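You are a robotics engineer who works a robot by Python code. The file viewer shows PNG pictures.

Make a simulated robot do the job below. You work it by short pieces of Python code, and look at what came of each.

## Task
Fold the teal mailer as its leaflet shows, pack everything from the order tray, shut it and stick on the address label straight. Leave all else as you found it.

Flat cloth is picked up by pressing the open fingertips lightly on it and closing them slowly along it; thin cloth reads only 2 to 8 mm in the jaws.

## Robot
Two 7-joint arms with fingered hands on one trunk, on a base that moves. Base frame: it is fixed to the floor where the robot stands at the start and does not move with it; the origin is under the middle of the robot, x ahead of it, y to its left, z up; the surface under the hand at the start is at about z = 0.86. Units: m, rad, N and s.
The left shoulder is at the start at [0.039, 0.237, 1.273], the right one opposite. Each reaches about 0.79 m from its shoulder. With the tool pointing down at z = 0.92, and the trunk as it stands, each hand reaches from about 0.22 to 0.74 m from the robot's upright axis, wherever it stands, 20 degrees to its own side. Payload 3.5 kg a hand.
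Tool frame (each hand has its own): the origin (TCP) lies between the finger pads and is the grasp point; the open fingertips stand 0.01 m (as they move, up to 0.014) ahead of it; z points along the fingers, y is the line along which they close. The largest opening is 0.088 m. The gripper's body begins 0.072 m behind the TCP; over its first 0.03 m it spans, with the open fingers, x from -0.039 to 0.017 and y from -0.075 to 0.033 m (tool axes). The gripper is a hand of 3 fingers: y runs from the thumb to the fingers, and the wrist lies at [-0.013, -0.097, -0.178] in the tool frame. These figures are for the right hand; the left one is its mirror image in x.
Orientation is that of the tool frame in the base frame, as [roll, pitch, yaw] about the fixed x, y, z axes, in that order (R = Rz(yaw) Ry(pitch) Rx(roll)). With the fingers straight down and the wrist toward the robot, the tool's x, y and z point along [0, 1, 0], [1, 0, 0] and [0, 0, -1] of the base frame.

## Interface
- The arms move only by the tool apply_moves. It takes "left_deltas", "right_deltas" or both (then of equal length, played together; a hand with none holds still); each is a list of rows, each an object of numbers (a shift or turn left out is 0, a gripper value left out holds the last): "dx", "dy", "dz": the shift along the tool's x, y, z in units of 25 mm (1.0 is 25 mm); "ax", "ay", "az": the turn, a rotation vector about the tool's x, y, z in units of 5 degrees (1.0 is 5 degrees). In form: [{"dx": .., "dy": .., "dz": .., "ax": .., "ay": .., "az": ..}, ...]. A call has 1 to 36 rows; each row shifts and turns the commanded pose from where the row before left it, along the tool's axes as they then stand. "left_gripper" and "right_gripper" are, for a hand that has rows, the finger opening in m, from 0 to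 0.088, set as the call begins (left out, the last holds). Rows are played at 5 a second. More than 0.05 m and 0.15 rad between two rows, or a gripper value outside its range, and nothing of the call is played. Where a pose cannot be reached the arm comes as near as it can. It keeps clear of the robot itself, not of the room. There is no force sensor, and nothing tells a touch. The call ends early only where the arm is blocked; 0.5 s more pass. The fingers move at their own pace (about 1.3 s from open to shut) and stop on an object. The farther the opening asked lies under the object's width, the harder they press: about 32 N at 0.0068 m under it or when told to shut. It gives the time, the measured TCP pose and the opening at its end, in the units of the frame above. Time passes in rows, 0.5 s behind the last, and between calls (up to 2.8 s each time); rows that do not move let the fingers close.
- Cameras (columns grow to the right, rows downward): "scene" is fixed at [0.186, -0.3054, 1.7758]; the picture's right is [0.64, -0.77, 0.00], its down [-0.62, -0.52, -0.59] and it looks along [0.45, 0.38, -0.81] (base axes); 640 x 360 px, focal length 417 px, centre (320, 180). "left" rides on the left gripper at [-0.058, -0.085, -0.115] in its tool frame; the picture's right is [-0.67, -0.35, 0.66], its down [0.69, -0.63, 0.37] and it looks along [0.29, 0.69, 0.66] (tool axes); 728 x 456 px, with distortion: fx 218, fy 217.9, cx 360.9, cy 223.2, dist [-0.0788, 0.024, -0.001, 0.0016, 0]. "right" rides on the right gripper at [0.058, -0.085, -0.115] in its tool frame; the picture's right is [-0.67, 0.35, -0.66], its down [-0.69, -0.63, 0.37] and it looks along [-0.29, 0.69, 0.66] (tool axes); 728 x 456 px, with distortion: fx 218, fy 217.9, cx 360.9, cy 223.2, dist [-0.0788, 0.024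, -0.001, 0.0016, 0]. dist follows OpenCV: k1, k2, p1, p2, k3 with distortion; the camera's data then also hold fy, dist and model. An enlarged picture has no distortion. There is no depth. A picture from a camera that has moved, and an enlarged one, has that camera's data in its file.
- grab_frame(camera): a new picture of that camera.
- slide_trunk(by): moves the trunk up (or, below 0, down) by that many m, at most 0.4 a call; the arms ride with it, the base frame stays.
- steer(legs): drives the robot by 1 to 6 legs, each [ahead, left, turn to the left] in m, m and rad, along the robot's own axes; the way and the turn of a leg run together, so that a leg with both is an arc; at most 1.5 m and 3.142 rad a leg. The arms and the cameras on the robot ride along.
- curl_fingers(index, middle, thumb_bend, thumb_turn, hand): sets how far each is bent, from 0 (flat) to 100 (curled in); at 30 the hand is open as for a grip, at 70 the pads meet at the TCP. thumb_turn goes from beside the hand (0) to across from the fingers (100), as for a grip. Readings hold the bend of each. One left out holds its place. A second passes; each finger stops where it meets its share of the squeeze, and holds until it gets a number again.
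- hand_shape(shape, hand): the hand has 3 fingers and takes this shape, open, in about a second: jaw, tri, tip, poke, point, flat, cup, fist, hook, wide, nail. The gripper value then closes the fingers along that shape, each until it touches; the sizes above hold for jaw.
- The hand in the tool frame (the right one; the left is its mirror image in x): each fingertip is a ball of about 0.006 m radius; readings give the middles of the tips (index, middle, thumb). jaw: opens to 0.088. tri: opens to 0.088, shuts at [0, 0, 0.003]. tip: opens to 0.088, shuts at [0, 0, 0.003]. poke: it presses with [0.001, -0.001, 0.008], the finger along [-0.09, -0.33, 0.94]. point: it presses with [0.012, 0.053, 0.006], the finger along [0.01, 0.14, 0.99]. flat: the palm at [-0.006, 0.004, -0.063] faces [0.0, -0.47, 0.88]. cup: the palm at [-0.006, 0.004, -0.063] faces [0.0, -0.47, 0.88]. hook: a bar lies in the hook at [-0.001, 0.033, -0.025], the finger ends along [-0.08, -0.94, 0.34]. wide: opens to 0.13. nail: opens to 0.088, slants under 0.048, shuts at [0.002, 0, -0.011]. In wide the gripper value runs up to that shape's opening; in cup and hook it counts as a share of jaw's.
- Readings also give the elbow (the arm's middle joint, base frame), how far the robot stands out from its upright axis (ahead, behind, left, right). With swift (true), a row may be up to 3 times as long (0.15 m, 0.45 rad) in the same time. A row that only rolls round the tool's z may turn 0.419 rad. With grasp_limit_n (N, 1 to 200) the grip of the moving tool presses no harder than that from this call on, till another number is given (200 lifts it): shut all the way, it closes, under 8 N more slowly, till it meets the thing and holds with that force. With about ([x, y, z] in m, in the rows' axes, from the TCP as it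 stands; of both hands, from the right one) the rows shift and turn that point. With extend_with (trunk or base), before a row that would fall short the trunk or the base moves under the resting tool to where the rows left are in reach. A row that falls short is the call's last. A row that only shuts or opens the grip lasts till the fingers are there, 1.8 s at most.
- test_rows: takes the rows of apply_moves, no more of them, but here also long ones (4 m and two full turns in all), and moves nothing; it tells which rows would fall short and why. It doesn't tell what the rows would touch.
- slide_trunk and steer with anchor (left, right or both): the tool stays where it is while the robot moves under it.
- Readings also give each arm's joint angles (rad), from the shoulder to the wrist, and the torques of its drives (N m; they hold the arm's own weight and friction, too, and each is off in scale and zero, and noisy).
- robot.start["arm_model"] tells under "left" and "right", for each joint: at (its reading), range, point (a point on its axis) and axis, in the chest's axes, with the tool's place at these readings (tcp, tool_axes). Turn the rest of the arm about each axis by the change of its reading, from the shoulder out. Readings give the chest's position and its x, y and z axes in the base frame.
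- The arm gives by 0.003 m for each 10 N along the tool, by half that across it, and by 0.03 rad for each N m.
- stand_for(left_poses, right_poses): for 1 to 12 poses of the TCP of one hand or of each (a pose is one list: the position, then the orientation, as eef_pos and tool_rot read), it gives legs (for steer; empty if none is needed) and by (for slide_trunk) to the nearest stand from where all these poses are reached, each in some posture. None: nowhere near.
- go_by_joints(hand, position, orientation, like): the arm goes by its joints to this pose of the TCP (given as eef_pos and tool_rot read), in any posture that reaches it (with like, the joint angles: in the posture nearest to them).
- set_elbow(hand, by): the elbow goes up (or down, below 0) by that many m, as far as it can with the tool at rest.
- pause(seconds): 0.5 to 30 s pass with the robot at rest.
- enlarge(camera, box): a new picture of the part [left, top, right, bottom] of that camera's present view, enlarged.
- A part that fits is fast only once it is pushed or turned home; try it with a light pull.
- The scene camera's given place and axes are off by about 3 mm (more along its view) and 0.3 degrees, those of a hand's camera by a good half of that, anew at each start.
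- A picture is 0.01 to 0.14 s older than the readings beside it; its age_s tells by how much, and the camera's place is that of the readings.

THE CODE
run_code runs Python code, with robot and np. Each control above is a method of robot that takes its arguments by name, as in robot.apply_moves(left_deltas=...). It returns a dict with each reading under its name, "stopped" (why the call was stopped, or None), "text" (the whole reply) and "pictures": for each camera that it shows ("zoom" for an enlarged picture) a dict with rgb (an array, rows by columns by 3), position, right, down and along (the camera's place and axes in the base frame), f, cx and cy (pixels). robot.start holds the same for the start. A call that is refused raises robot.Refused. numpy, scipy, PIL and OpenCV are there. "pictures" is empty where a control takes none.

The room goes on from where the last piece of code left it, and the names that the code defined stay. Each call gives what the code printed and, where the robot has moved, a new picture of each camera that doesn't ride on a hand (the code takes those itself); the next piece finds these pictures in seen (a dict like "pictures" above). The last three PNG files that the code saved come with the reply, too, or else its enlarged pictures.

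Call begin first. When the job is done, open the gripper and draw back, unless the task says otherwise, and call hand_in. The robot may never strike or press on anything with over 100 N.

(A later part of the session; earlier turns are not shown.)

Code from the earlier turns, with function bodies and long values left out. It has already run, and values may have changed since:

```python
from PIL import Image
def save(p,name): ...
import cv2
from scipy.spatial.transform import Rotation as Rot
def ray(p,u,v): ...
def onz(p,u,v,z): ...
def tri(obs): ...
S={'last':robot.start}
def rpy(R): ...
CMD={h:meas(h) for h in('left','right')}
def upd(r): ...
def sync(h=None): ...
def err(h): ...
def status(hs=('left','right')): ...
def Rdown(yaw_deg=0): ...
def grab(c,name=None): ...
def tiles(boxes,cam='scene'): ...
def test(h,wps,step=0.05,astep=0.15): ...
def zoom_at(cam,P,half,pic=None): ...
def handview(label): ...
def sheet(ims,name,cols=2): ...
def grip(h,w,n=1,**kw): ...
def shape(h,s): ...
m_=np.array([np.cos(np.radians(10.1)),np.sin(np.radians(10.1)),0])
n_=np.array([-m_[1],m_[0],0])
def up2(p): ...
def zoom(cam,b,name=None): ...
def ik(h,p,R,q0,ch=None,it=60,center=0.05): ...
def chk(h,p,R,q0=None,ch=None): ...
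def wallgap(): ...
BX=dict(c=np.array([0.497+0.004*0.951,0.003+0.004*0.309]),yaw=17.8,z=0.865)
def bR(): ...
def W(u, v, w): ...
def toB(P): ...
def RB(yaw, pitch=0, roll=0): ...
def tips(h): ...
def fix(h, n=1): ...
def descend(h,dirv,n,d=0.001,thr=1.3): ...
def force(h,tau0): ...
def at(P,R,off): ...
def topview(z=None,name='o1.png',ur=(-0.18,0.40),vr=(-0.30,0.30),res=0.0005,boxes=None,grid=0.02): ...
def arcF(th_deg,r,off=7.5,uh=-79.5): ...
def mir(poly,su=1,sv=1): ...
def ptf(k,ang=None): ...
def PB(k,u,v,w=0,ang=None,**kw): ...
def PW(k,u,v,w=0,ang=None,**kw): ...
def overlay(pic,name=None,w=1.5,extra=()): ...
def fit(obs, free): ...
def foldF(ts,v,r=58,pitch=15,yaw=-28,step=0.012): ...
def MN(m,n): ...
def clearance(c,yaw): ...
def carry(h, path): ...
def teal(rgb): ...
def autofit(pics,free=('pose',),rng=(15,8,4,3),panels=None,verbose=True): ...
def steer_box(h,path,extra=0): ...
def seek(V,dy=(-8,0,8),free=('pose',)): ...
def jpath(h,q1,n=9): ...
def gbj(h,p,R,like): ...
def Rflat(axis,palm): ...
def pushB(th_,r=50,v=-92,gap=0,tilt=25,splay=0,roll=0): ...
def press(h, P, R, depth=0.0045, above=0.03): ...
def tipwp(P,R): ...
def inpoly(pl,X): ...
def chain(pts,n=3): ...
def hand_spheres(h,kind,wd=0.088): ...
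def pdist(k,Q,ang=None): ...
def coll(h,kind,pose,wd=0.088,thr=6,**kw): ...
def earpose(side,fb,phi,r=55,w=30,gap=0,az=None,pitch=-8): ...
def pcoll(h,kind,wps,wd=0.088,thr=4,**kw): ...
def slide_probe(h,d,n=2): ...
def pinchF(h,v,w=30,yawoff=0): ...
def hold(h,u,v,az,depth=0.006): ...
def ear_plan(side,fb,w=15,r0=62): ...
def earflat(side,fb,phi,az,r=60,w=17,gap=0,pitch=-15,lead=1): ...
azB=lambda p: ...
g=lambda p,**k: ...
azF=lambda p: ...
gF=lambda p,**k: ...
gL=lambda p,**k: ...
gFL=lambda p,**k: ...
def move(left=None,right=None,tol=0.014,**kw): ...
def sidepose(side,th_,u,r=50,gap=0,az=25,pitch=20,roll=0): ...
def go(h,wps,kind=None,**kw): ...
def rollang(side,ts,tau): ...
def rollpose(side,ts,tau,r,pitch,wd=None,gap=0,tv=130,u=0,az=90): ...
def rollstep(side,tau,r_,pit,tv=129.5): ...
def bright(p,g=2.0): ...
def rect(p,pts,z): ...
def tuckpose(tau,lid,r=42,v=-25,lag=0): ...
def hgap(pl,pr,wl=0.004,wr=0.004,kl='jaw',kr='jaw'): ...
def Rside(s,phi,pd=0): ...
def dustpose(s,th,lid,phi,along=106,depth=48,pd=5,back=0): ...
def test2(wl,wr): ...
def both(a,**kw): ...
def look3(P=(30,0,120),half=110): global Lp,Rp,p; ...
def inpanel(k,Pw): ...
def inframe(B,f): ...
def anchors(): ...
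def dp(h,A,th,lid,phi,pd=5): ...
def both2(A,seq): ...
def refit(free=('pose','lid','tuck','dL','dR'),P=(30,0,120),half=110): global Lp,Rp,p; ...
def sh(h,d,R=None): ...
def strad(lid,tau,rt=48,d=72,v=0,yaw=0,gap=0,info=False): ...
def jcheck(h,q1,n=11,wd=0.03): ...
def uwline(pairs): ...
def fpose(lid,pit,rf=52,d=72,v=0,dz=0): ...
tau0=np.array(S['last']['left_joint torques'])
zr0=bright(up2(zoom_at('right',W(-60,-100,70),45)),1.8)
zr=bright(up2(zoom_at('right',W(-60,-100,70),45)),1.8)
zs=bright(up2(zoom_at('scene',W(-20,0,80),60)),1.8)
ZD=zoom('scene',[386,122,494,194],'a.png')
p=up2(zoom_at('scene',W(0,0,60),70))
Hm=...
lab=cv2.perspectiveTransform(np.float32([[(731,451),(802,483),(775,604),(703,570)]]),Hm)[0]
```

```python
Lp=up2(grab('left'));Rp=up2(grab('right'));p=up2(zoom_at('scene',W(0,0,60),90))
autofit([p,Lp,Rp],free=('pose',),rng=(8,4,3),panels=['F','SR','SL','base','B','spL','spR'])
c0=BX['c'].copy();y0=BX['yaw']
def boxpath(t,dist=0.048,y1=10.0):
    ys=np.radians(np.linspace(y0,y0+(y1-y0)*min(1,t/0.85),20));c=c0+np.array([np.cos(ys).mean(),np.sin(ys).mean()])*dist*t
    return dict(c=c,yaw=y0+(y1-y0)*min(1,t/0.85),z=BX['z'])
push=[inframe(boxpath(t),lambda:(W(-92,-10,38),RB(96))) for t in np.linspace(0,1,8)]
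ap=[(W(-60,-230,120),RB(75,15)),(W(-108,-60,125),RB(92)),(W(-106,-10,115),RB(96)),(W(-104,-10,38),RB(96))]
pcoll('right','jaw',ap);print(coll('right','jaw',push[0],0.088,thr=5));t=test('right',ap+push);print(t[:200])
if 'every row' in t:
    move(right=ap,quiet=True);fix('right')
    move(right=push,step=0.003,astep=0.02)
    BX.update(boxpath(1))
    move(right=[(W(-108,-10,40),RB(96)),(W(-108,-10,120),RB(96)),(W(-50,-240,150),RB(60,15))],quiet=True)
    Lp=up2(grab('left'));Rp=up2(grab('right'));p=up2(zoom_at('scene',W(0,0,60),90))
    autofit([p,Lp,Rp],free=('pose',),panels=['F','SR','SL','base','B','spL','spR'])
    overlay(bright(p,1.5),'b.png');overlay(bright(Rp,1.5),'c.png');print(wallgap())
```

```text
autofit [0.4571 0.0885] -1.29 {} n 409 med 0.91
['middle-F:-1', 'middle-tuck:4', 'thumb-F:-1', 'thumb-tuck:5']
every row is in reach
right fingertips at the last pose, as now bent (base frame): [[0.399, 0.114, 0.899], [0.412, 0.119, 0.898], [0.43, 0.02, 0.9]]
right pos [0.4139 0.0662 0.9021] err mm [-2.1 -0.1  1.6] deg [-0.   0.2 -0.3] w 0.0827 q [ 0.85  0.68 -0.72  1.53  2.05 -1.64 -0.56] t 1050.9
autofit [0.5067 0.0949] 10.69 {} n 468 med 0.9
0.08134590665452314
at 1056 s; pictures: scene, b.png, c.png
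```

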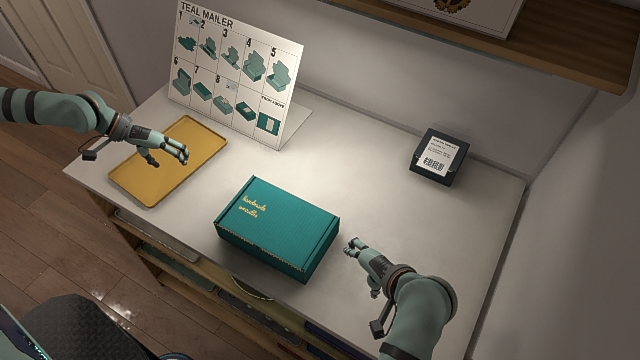

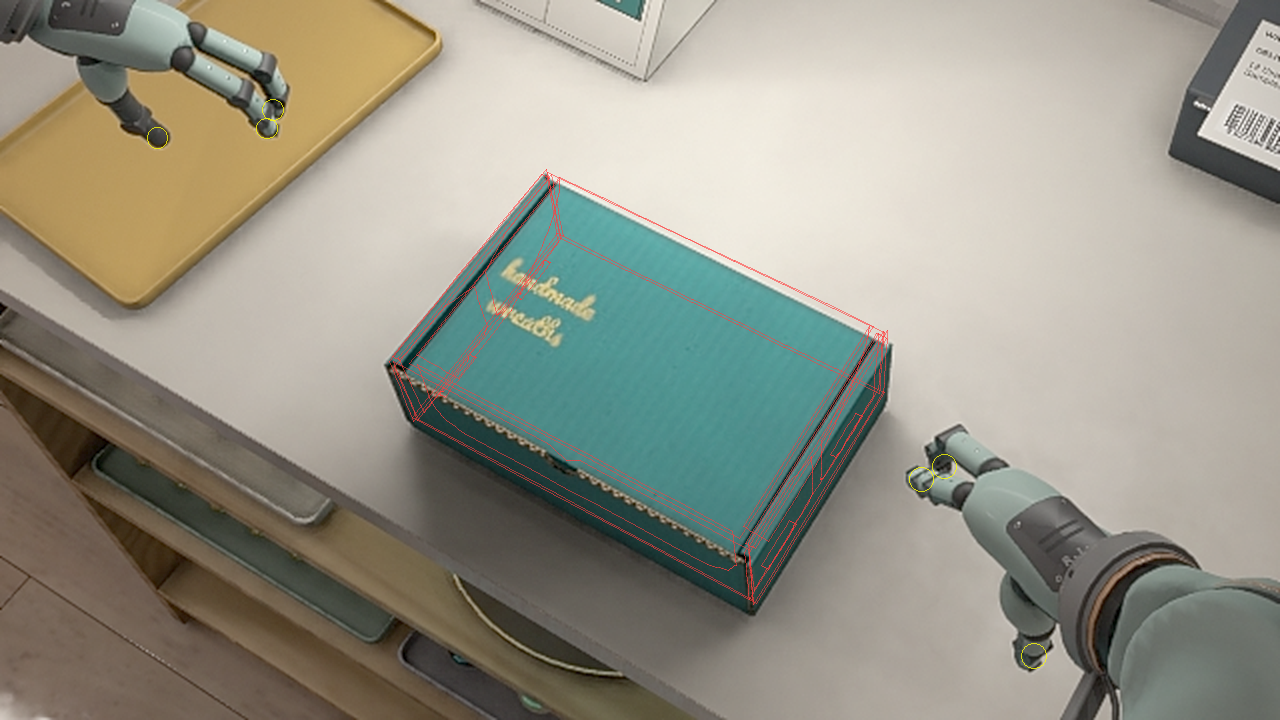

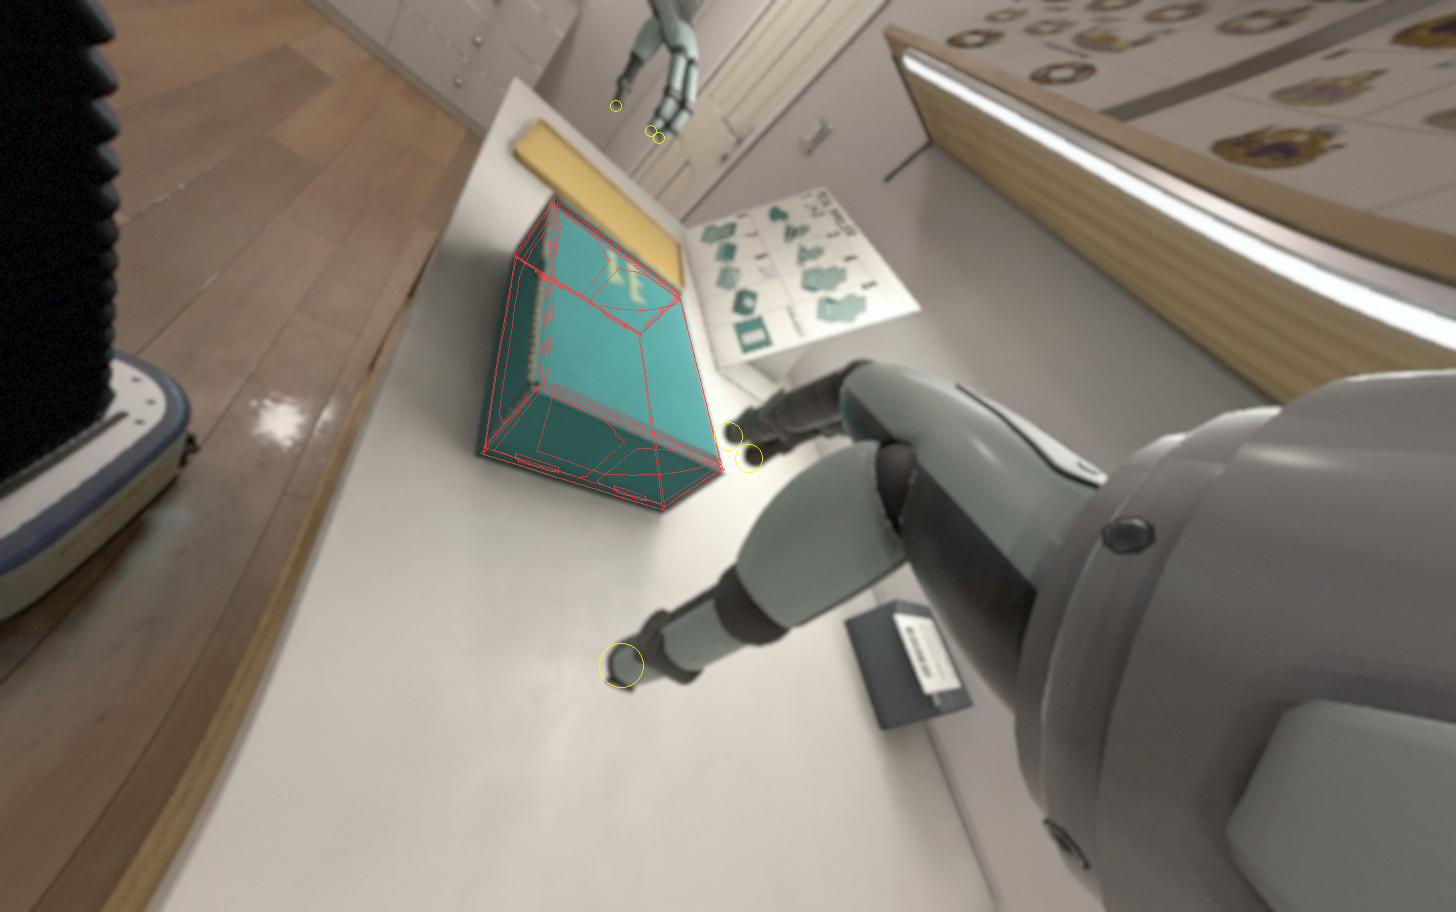

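```python
x,y,hd=S['last']['robot x, y, heading'];print(x,y,hd)
go('left',[([0.36,0.40,1.09],RB(-45,15))],quiet=True)
go('right',[([0.47,-0.20,1.10],RB(25,30))],quiet=True);print(wallgap())
tg=0.07*m_[:2]+0.152*n_[:2];dth=np.radians(10.1)-hd
d=tg-np.array([x,y]);a=hd+dth/2
leg=[float(d@[np.cos(a),np.sin(a)]),float(d@[-np.sin(a),np.cos(a)]),float(dth)];print(leg)
r=upd(robot.steer(legs=[leg]));sync('left');sync('right');print(r['stopped'],S['last']['robot x, y, heading'],S['last']['stands out'],wallgap())
xy=np.array(S['last']['robot x, y, heading'][:2]);print(xy@m_[:2],xy@n_[:2])
Rl=Rdown(9.7)@Rot.from_euler('x',-62,degrees=True).as_matrix()
Pl=MN(0.836,-0.256);Pl[2]=0.933;print(Pl)
print(test('right',[(Pl-0.08*m_+[0,0,0.03],Rl),(Pl,Rl)]))
save(up2(grab('left')),'a.png')
```

```text
-0.0525 0.1495 0.056
0.046146155614955844
[0.09556035156001239, 0.0013559253398867533, 0.12027825445142729]
None [0.0437, 0.1597, 0.178] [0.554, 0.249, 0.597, 0.598] 0.048770453033656305
0.07102885512177322 0.1495616319116977
Traceback (most recent call last):
  File "code184", line 10, in <module>
    Pl=MN(0.836,-0.256);Pl[2]=0.933;print(Pl)
                        ~~^^^
IndexError: index 2 is out of bounds for axis 0 with size 2
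at 1063 s; pictures: scene
```

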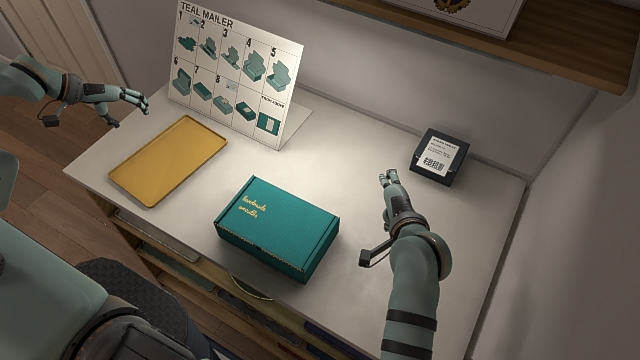

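```python
status()
print(BX)
print(np.round(Rl,3))
```

```text
left pos [0.4244 0.46   1.0887] err mm [0. 0. 0.] deg [0. 0. 0.] w 0.0586 q [ 1.13  1.75 -1.07  2.35  1.48 -0.59  0.64] t 1063.2
right pos [ 0.6045 -0.1212  1.1022] err mm [0. 0. 0.] deg [0. 0. 0.] w 0.0819 q [ 0.17  1.33  0.12  1.84  2.   -0.83 -0.21] t 1063.2
{'c': array([0.5067, 0.0949]), 'yaw': np.float64(10.68871656111036), 'z': 0.8625}
[[-0.168  0.463  0.87 ]
 [ 0.986  0.079  0.149]
 [ 0.     0.883 -0.469]]
at 1063 s; pictures: none, as the robot has not moved
```

```python
ps=grab('scene');pr=grab('right');pl=grab('left')
Image.fromarray(ps['rgb']).resize((1280,720),Image.LANCZOS).save('/tmp/a.png')
Image.fromarray(pr['rgb']).resize((1456,912),Image.LANCZOS).save('/tmp/b.png')
Image.fromarray(pl['rgb']).resize((1456,912),Image.LANCZOS).save('/tmp/c.png')
```

```text
at 1065 s; pictures: a.png, b.png, c.png
```

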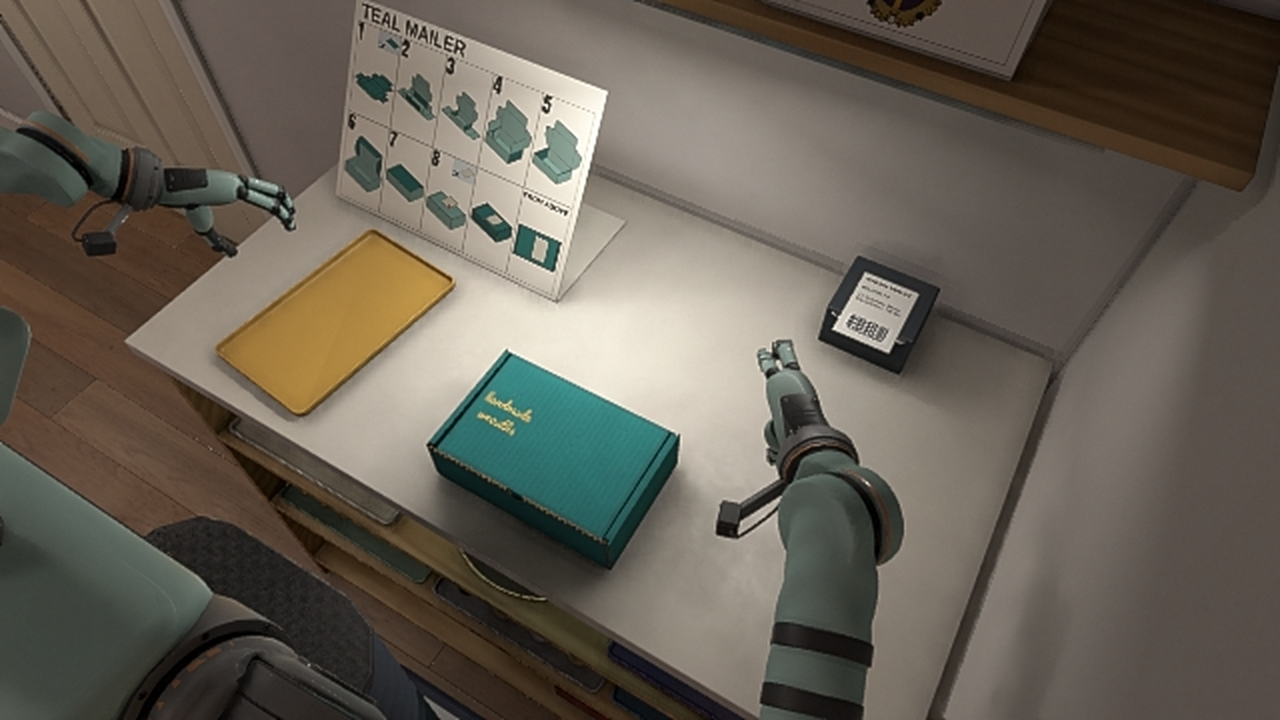

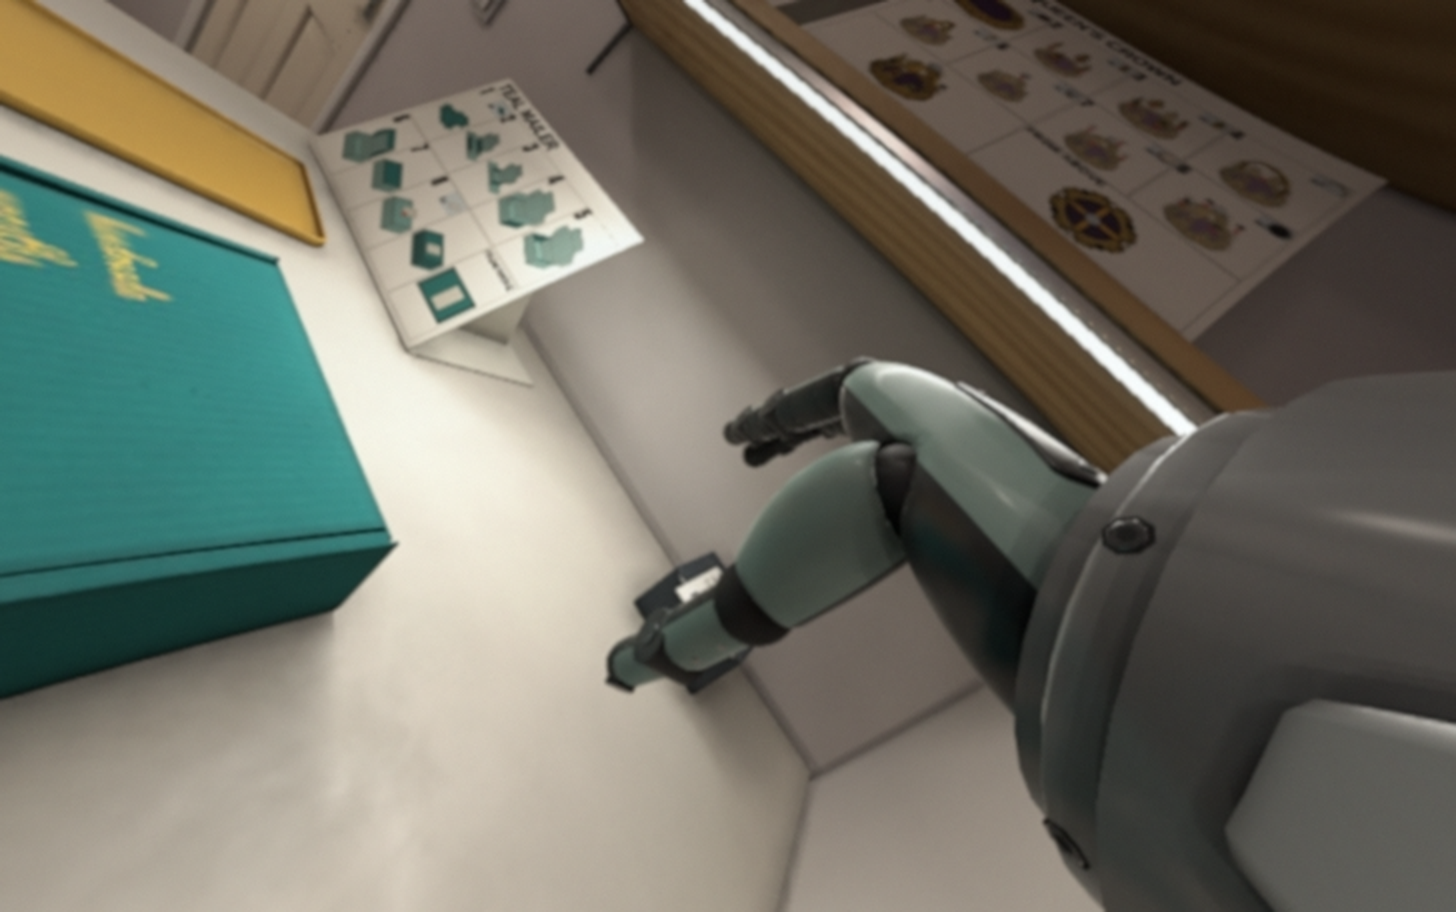

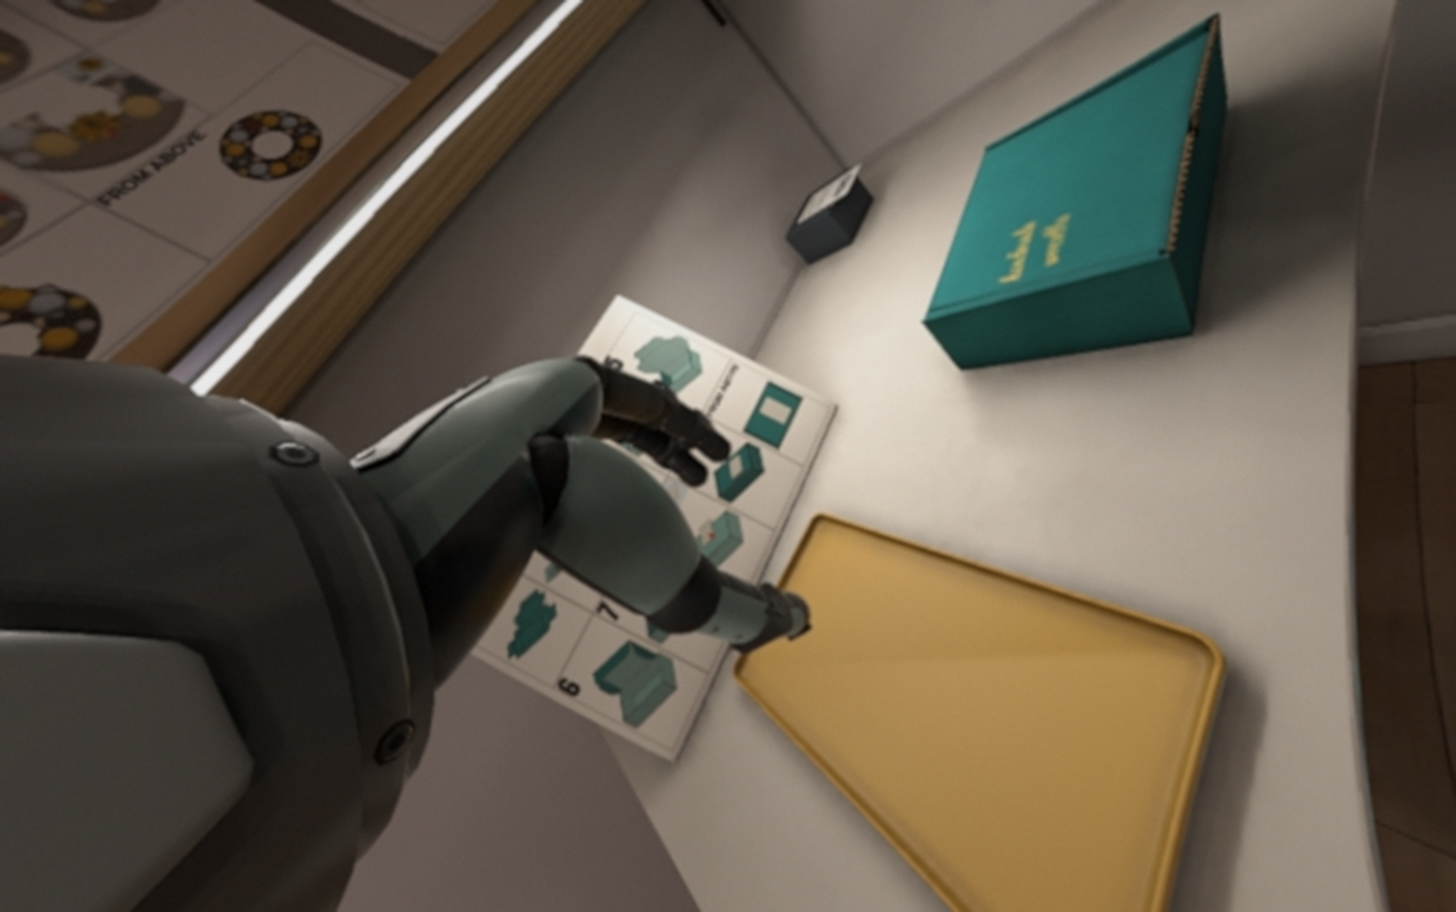

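```python
z=zoom('scene',[200,70,300,140],'/tmp/a.png')
ZD=zoom('scene',[386,122,494,194],'/tmp/b.png')
Pl=np.r_[MN(0.836,-0.256),0.933]
print(Pl)
print(test('right',[(Pl-0.08*m_+[0,0,0.05],Rl),(Pl-0.04*m_,Rl),(Pl,Rl)]))
print(robot.stand_for(right_poses=[[*map(float,Pl),*map(float,rpy(Rl))]]))
print(S['last']['text'])
```

```text
[ 0.8679 -0.1054  0.933 ]
right hand would fall short: row 3 (row 3: the arm is stretched; short by 0.025 m and 0.0 rad; the last pose is in reach with the trunk moved by -0.1 m; with extend_with the robot looks for a place from which the rows are in reach)
right fingertips at the last pose, as now bent (base frame): [[0.892, -0.097, 0.975], [0.896, -0.11, 0.975], [0.846, -0.11, 0.888]]
{'stopped': None, 'text': 'legs: [[0.0, -0.075, 0.0]]\nby: -0.2', 'legs': [[0.0, -0.075, 0.0]], 'by': -0.2, 'pictures': {}}
time: 1063.2
left_eef_pos: [0.4244, 0.46, 1.0887]
left_tool_rot: [2.876, 0.0, 1.095]
left_width: 0.0586
left_shape: jaw
left_bend: [43.0, 43.0, 43.0, 99.0]
left_fingertips: [[-0.0048, 0.0366, 0.003], [0.0094, 0.0365, 0.0034], [0.0001, -0.0367, 0.0019]]
left_joint angles: [1.134, 1.754, -1.066, 2.349, 1.477, -0.588, 0.639]
left_joint torques: [9.35, 4.71, 6.09, -1.26, 0.1, 0.22, 0.16]
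left_elbow: [0.068, 0.6972, 1.2872]
right_eef_pos: [0.6045, -0.1212, 1.1022]
right_tool_rot: [2.619, -0.001, 2.318]
right_width: 0.0819
right_shape: jaw
right_bend: [30.0, 30.0, 36.0, 97.0]
right_fingertips: [[0.005, 0.0496, 0.0021], [-0.0089, 0.05, 0.003], [0.0003, -0.0498, 0.0011]]
right_joint angles: [0.166, 1.326, 0.122, 1.836, 2.005, -0.831, -0.211]
right_joint torques: [7.69, 10.97, 5.57, 0.91, 0.26, 0.44, 0.05]
right_elbow: [0.2195, -0.3461, 1.1421]
trunk travel left (down, up): [-0.286, 0.168]
robot x, y, heading: [0.0437, 0.1597, 0.178]
stands out: [0.554, 0.249, 0.597, 0.598]
chest position: [0.0415, 0.1598, 1.2106]
chest axes: [[0.9812, 0.1758, -0.0798], [-0.1764, 0.9843, 0.0001], [0.0786, 0.0139, 0.9968]]
at 1069 s; pictures: scene, a.png, b.png
```

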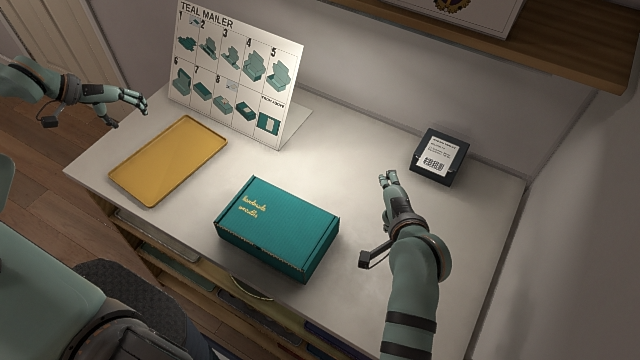

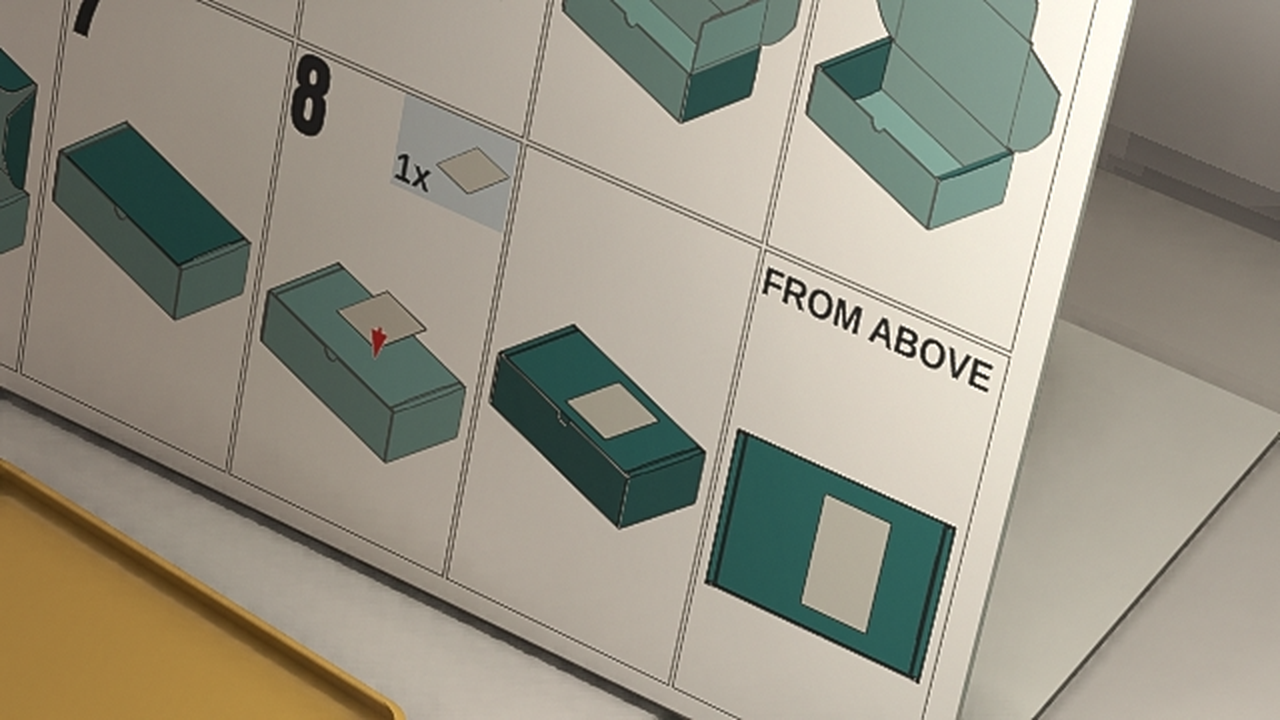

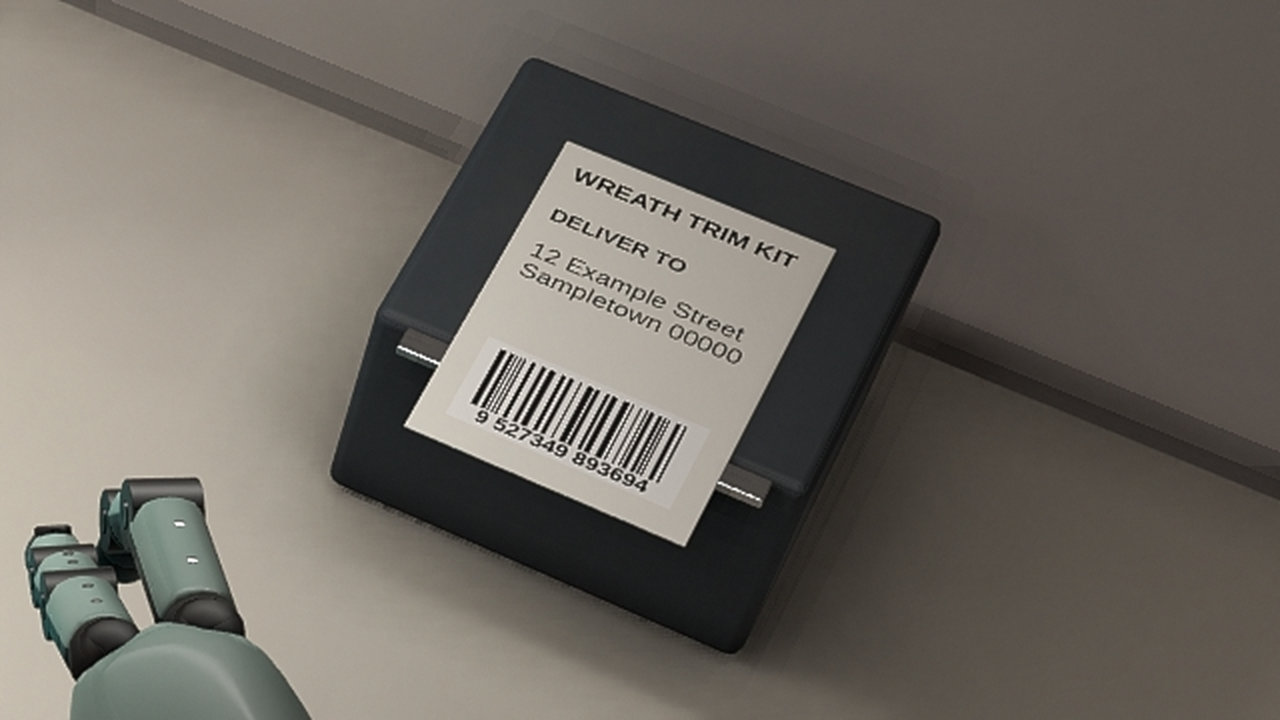

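```python
r=upd(robot.slide_trunk(by=-0.11,anchor='both'));sync('left');sync('right');print(r['stopped']);status();print(r['right_elbow'],r['left_elbow'],wallgap(),r['chest position'])
wps=[(Pl-0.14*m_+[0,0,0.12],Rl),(Pl-0.08*m_+[0,0,0.03],Rl),(Pl-0.04*m_,Rl),(Pl,Rl),(Pl+0.006*m_,Rl)]
print(test('right',wps))
q=None
for p,R in wps:
    q=chk('right',p,R,q)
```

```text
None
left pos [0.4213 0.4592 1.0906] err mm [0. 0. 0.] deg [0. 0. 0.] w 0.0586 q [ 1.44  1.98 -0.84  2.36  2.09 -0.83  0.49] t 1073.0
right pos [ 0.602  -0.1226  1.1028] err mm [0. 0. 0.] deg [0. 0. 0.] w 0.0819 q [ 0.09  1.54  0.54  1.88  2.21 -0.99 -0.01] t 1073.0
[0.2429, -0.3557, 1.0927] [0.0566, 0.6904, 1.2114] 0.03521564111534921 [0.0765, 0.1651, 1.0986]
every row is in reach
right fingertips at the last pose, as now bent (base frame): [[0.9, -0.094, 0.974], [0.904, -0.108, 0.974], [0.854, -0.107, 0.887]]
right q [ 0.44  0.83  0.22  1.9   0.51 -0.58  0.6 ] err 0.0 0.0 margin 0.61 elbow [ 0.299 -0.258  0.904]
right q [ 0.53  0.7   0.09  1.56  0.33 -0.24  0.45] err 0.0 0.0 margin 0.96 elbow [ 0.32  -0.218  0.884]
right q [ 0.65  0.67  0.01  1.31  0.27 -0.07  0.39] err 0.0 0.0 margin 1.07 elbow [ 0.349 -0.197  0.893]
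right q [ 0.8   0.67 -0.08  1.07  0.26  0.04  0.37] err 0.0 0.0 margin 1.03 elbow [ 0.385 -0.179  0.918]
right q [ 0.83  0.67 -0.09  1.02  0.26  0.06  0.37] err 0.0 0.0 margin 0.99 elbow [ 0.39  -0.176  0.923]
at 1073 s; pictures: scene
```

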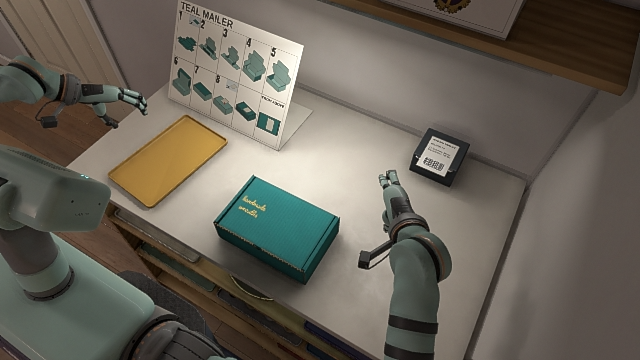

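```python
def eb(h='right'):
    e=np.array(S['last'][h+'_elbow']);print('elbow m,n,z',round(e@m_,3),round(e@n_,3),round(e[2],3),'wallgap',round(wallgap(),3),'q',np.round(S['last'][h+'_joint angles'],2),'chest',S['last']['chest position'])
p0,R0=CMD['right']
p1=Pl-0.15*m_+[0,0,0.13]
from scipy.spatial.transform import Slerp
sl=Slerp([0,1],Rot.from_matrix([R0,Rl]))
for t in (0.33,0.66,1.0):
    move(right=[(p0+(p1-p0)*t,sl(t).as_matrix())],rg=0.036,quiet=True);eb()
    if wallgap()<0.015: break
```

```text
elbow m,n,z 0.176 -0.392 1.071 wallgap 0.036 q [ 0.08  1.48  0.43  1.95  1.73 -0.62  0.15] chest [0.0767, 0.1652, 1.0985]
elbow m,n,z 0.199 -0.375 1.004 wallgap 0.053 q [ 0.26  1.26  0.27  1.99  1.03 -0.58  0.57] chest [0.0779, 0.1659, 1.0972]
elbow m,n,z 0.247 -0.31 0.906 wallgap 0.118 q [ 0.42  0.84  0.26  1.95  0.55 -0.63  0.62] chest [0.0785, 0.1668, 1.0986]
at 1078 s; pictures: scene
```

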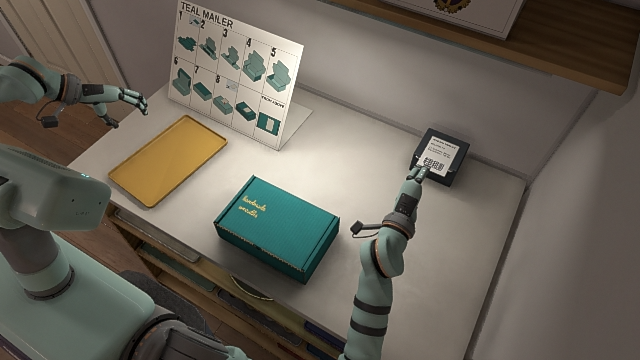

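```python
r=upd(robot.set_elbow(hand='right',by=0.13));eb();status(['right'])
pr=grab('right');Image.fromarray(pr['rgb']).resize((1456,912),Image.LANCZOS).save('/tmp/b.png')
```

```text
elbow m,n,z 0.22 -0.38 1.038 wallgap 0.048 q [ 0.37  1.4  -0.11  1.96 -0.13 -0.6   1.8 ] chest [0.0787, 0.1676, 1.0954]
right pos [ 0.7211 -0.1308  1.0622] err mm [ 0.8  0.9 -0.8] deg [ 0.2  0.2 -0. ] w 0.0356 q [ 0.37  1.4  -0.11  1.96 -0.13 -0.6   1.8 ] t 1079.7
at 1080 s; pictures: scene, b.png
```

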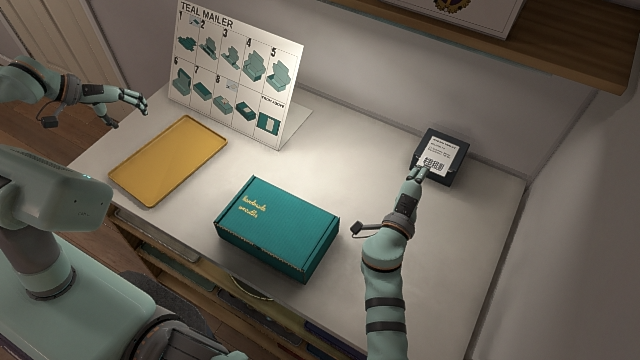

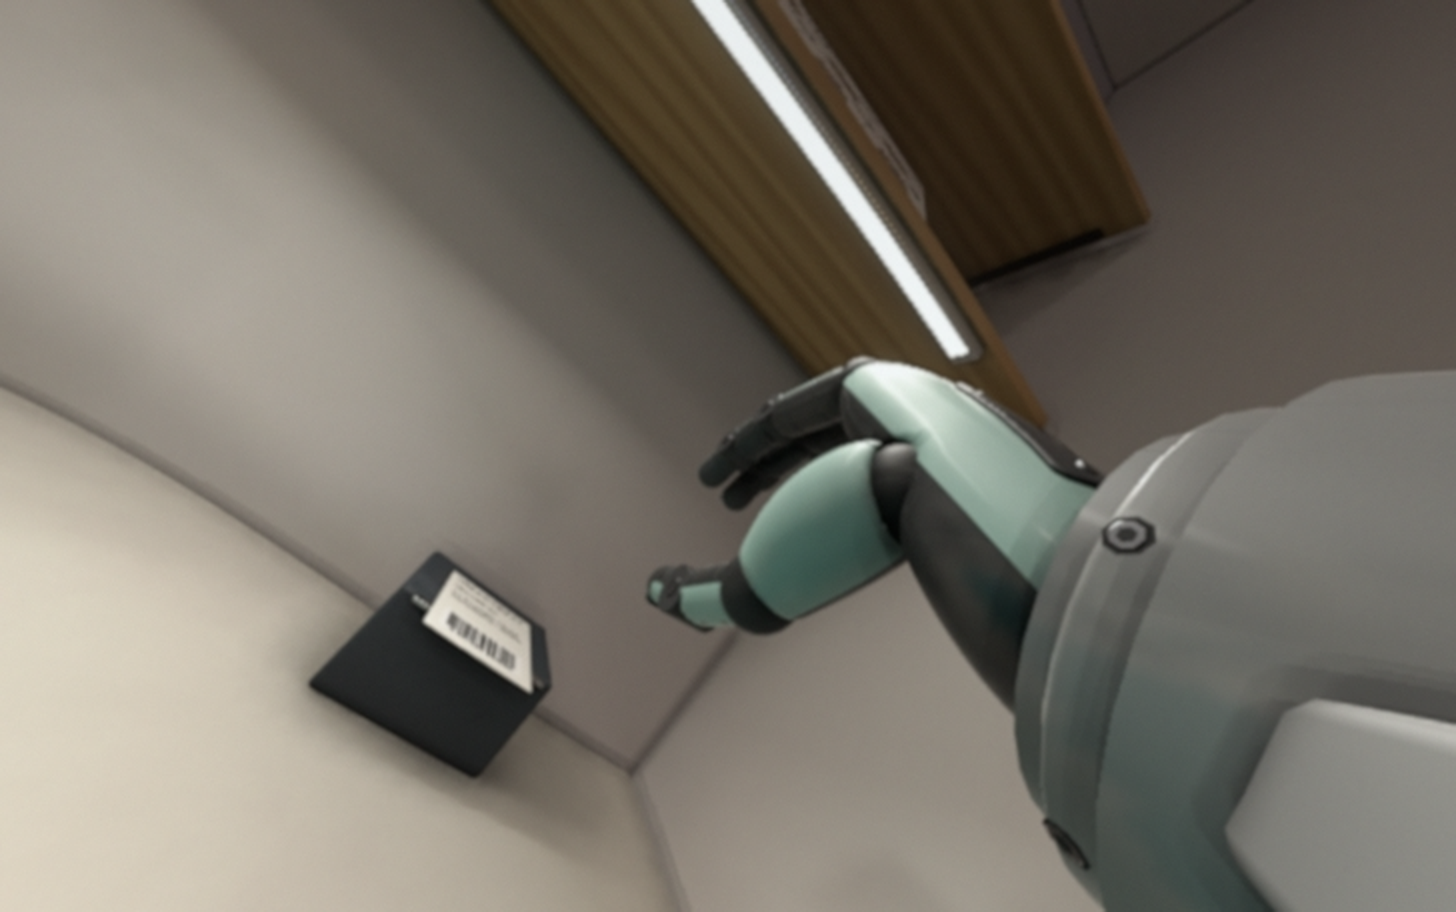

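```python
Lc=np.r_[MN(0.87,-0.256),0.925]
ZA=up2(zoom_at('right',Lc,50));save(ZA,'/tmp/a.png')
for t in (1,2):
    move(right=[(Pl-(0.15-0.03*t)*m_+[0,0,0.13-0.045*t],Rl)],quiet=True);eb()
    if S['last']['right_elbow'][2]<0.985:
        upd(robot.set_elbow(hand='right',by=1.02-S['last']['right_elbow'][2]));eb()
ZB=up2(zoom_at('right',Lc,60));save(ZB,'/tmp/b.png')
```

```text
elbow m,n,z 0.243 -0.358 0.991 wallgap 0.07 q [ 0.47  1.22 -0.2   1.81 -0.28 -0.51  1.73] chest [0.0786, 0.1667, 1.0947]
elbow m,n,z 0.267 -0.335 0.953 wallgap 0.093 q [ 0.53  1.06 -0.24  1.63 -0.5  -0.39  1.74] chest [0.0788, 0.1656, 1.0965]
elbow m,n,z 0.278 -0.356 1.018 wallgap 0.072 q [ 0.68  1.28 -0.6   1.64 -0.67 -0.6   2.3 ] chest [0.0785, 0.1657, 1.0968]
at 1083 s; pictures: scene, a.png, b.png
```

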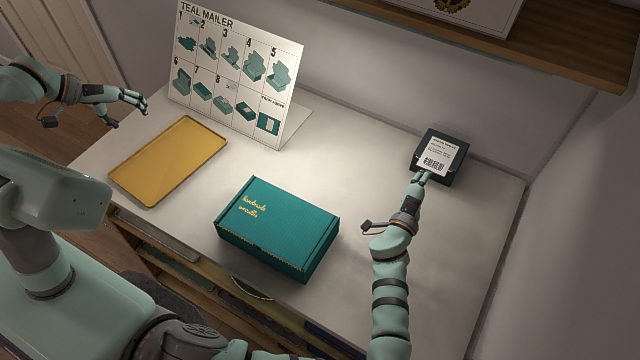

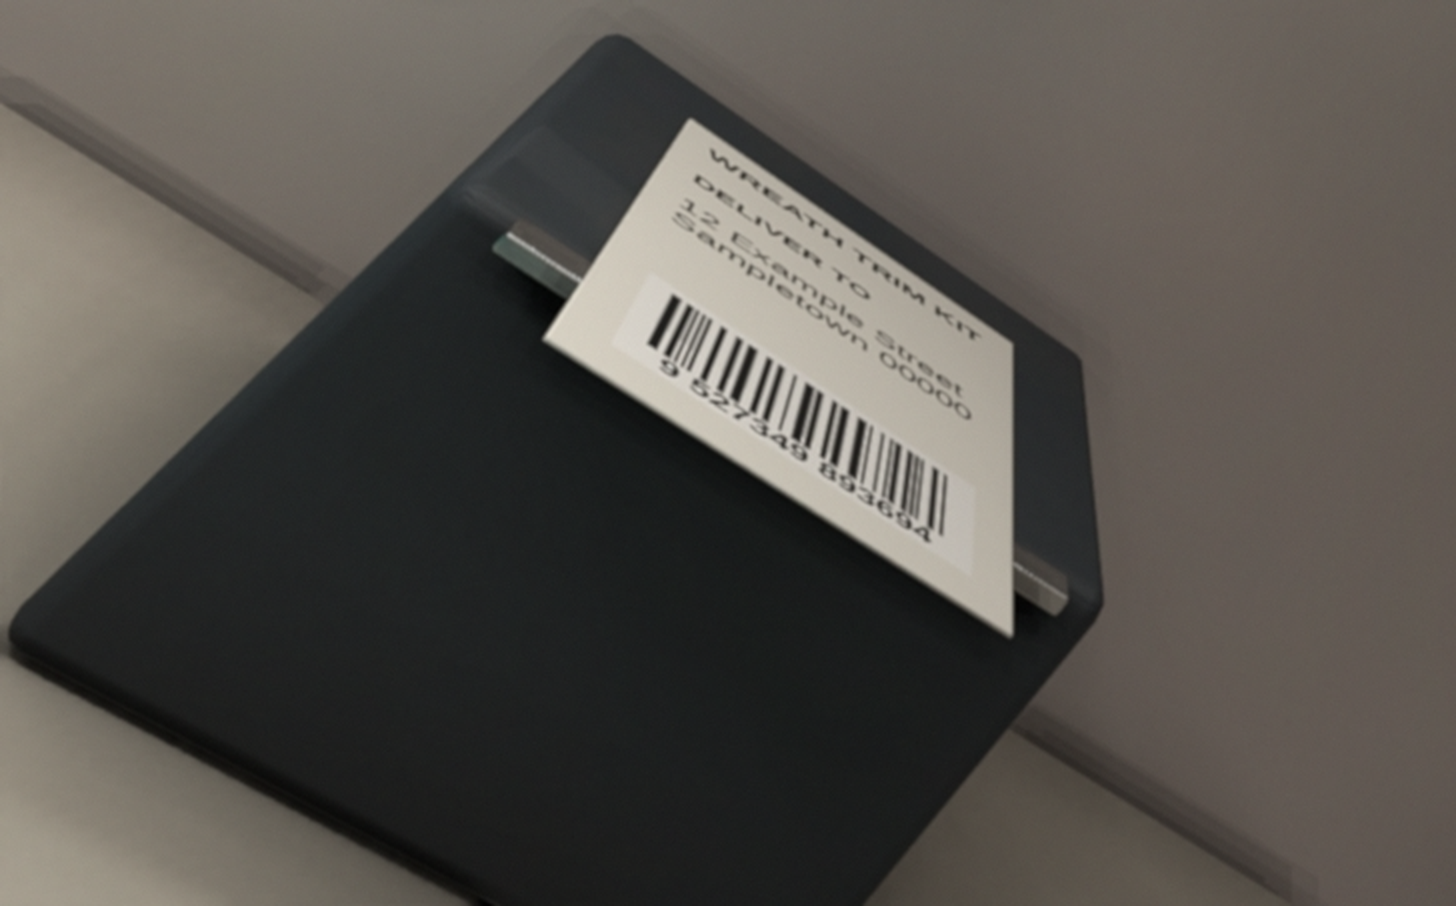

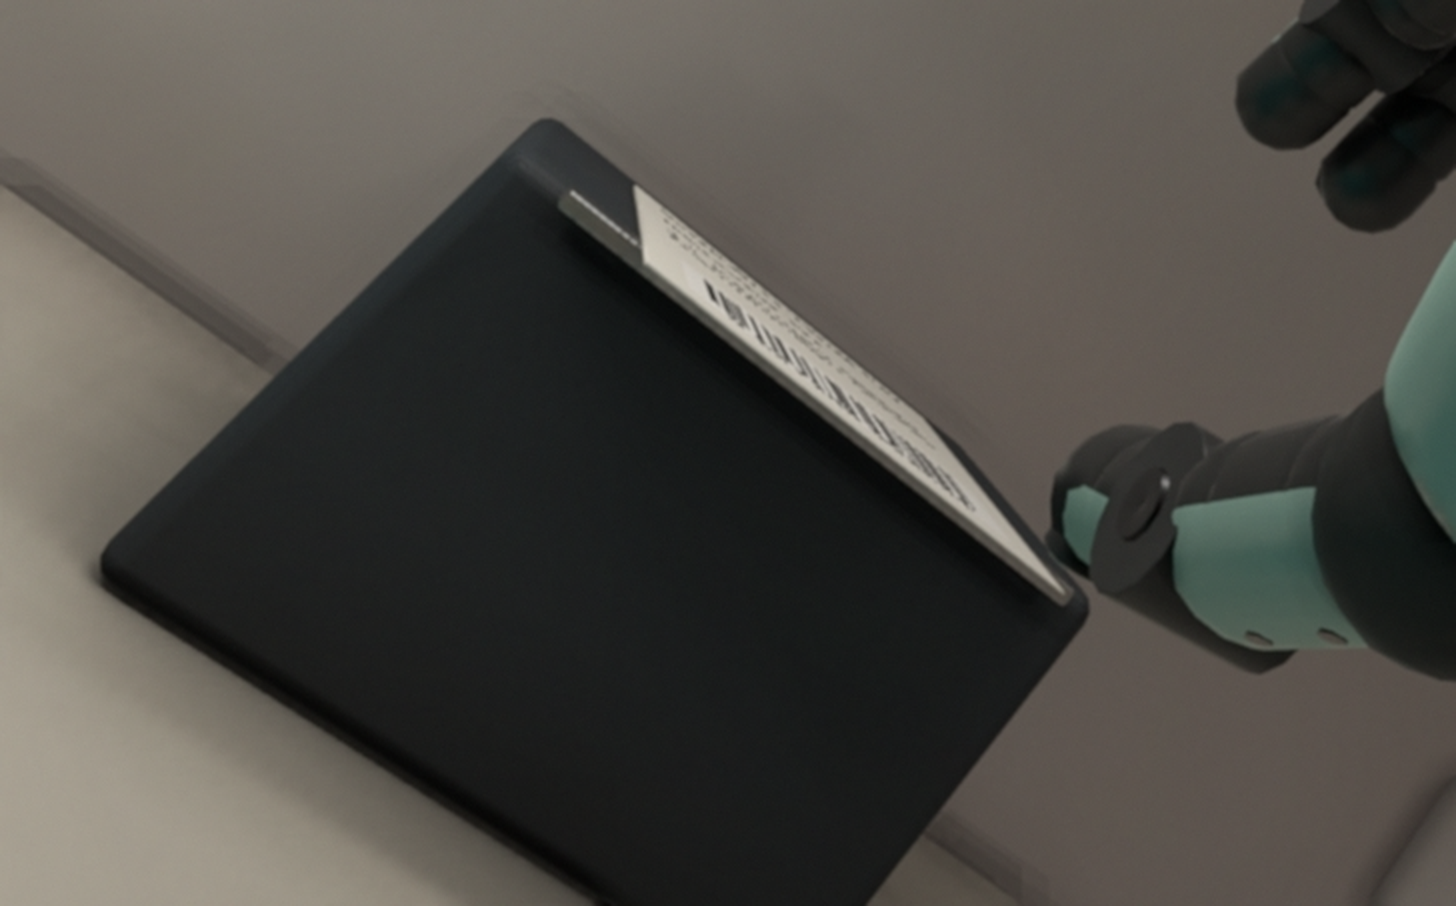

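```python
def mnz(X): return np.round([X@m_,X@n_,X[2]],4)
A=[(543,338),(690,118),(1013,342),(1013,634)]
B=[(644,260),(635,185),None,(1071,591)]
D=[(404,426),(567,141),(836,250),(685,546)]
for a,b,d in zip(A,B,D):
    if b:
        X,r=tri([(ZA,*a),(ZB,*b)]);print('AB',mnz(X),np.round(r*1000,1))
    X,r=tri([(ZA,*a),(ZD,*d)]);print('AD',mnz(X),np.round(r*1000,1))
X,r=tri([(ZA,510,232),(ZB,571,191)]);print('bar',mnz(X),r)
for z in (0.930,0.932,0.934,0.936):
    print(z);rect(ZA,A,z);rect(ZD,D,z)
print(ZB['position'])
```

```text
AB [ 0.8242 -0.2182  0.9383] [0.2 0.2]
AD [ 0.8218 -0.2185  0.939 ] [0.7 0.7]
AB [ 0.9377 -0.2188  0.9389] [0.3 0.3]
AD [ 0.9341 -0.2192  0.9396] [0.9 0.9]
AD [ 0.9338 -0.294   0.9393] [1.5 1.5]
AB [ 0.8221 -0.2924  0.9393] [0.1 0.1]
AD [ 0.822  -0.2934  0.9388] [1.2 1.2]
bar [ 0.8502 -0.207   0.9374] [0.0002 0.0002]
0.93
centre [ 0.9413 -0.0974  0.93  ] sides 124.8 81.5 az 9.7 -79.5
centre [ 0.9168 -0.0972  0.93  ] sides 113.7 76.1 az 9.6 -80.6
0.932
centre [ 0.9346 -0.0974  0.932 ] sides 122.5 80.1 az 9.7 -79.5
centre [ 0.915  -0.0977  0.932 ] sides 113.5 75.9 az 9.6 -80.6
0.934
centre [ 0.9279 -0.0974  0.934 ] sides 120.3 78.6 az 9.7 -79.5
centre [ 0.9133 -0.0981  0.934 ] sides 113.2 75.7 az 9.6 -80.6
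0.936
centre [ 0.9213 -0.0974  0.936 ] sides 118.0 77.1 az 9.7 -79.5
centre [ 0.9116 -0.0986  0.936 ] sides 112.9 75.5 az 9.6 -80.6
[ 0.6338 -0.086   0.9555]
at 1083 s; pictures: none, as the robot has not moved
```

```python
Rl=Rdown(9.7)@Rot.from_euler('x',-64,degrees=True).as_matrix()
Pl=np.r_[MN(0.8345,-0.2545),0.9395]
move(right=[(Pl-0.05*m_+[0,0,0.008],Rl)],quiet=True,rg=0.03);eb()
if S['last']['right_elbow'][2]<1.0:
    upd(robot.set_elbow(hand='right',by=1.03-S['last']['right_elbow'][2]));eb()
move(right=[(Pl-0.028*m_,Rl)],quiet=True);fix('right');eb();status(['right'])
print([mnz(t) for t in tips('right')])
ZC=up2(zoom_at('right',Pl,70));save(ZC,'/tmp/b.png')
print(test('right',[(Pl,Rl)]))
```

```text
elbow m,n,z 0.305 -0.329 0.983 wallgap 0.099 q [ 0.76  1.11 -0.62  1.41 -0.95 -0.52  2.43] chest [0.0792, 0.1657, 1.0964]
elbow m,n,z 0.319 -0.335 1.03 wallgap 0.093 q [ 0.94  1.24 -0.98  1.42 -0.86 -0.72  2.67] chest [0.0791, 0.1658, 1.0963]
elbow m,n,z 0.335 -0.323 1.021 wallgap 0.105 q [ 0.97  1.17 -0.98  1.29 -0.97 -0.68  2.74] chest [0.0792, 0.1656, 1.0964]
right pos [ 0.84   -0.1096  0.9395] err mm [ 1.4 -0.5  0. ] deg [ 0.1 -0.3  0.1] w 0.031 q [ 0.97  1.17 -0.98  1.29 -0.97 -0.68  2.74] t 1086.5
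[array([ 0.8195, -0.2498,  0.9565]), array([ 0.8196, -0.2643,  0.9574]), array([ 0.8008, -0.2549,  0.9202])]
every row is in reach
right fingertips at the last pose, as now bent (base frame): [[0.878, -0.099, 0.957], [0.88, -0.113, 0.957], [0.86, -0.107, 0.919]]
at 1087 s; pictures: scene, b.png
```

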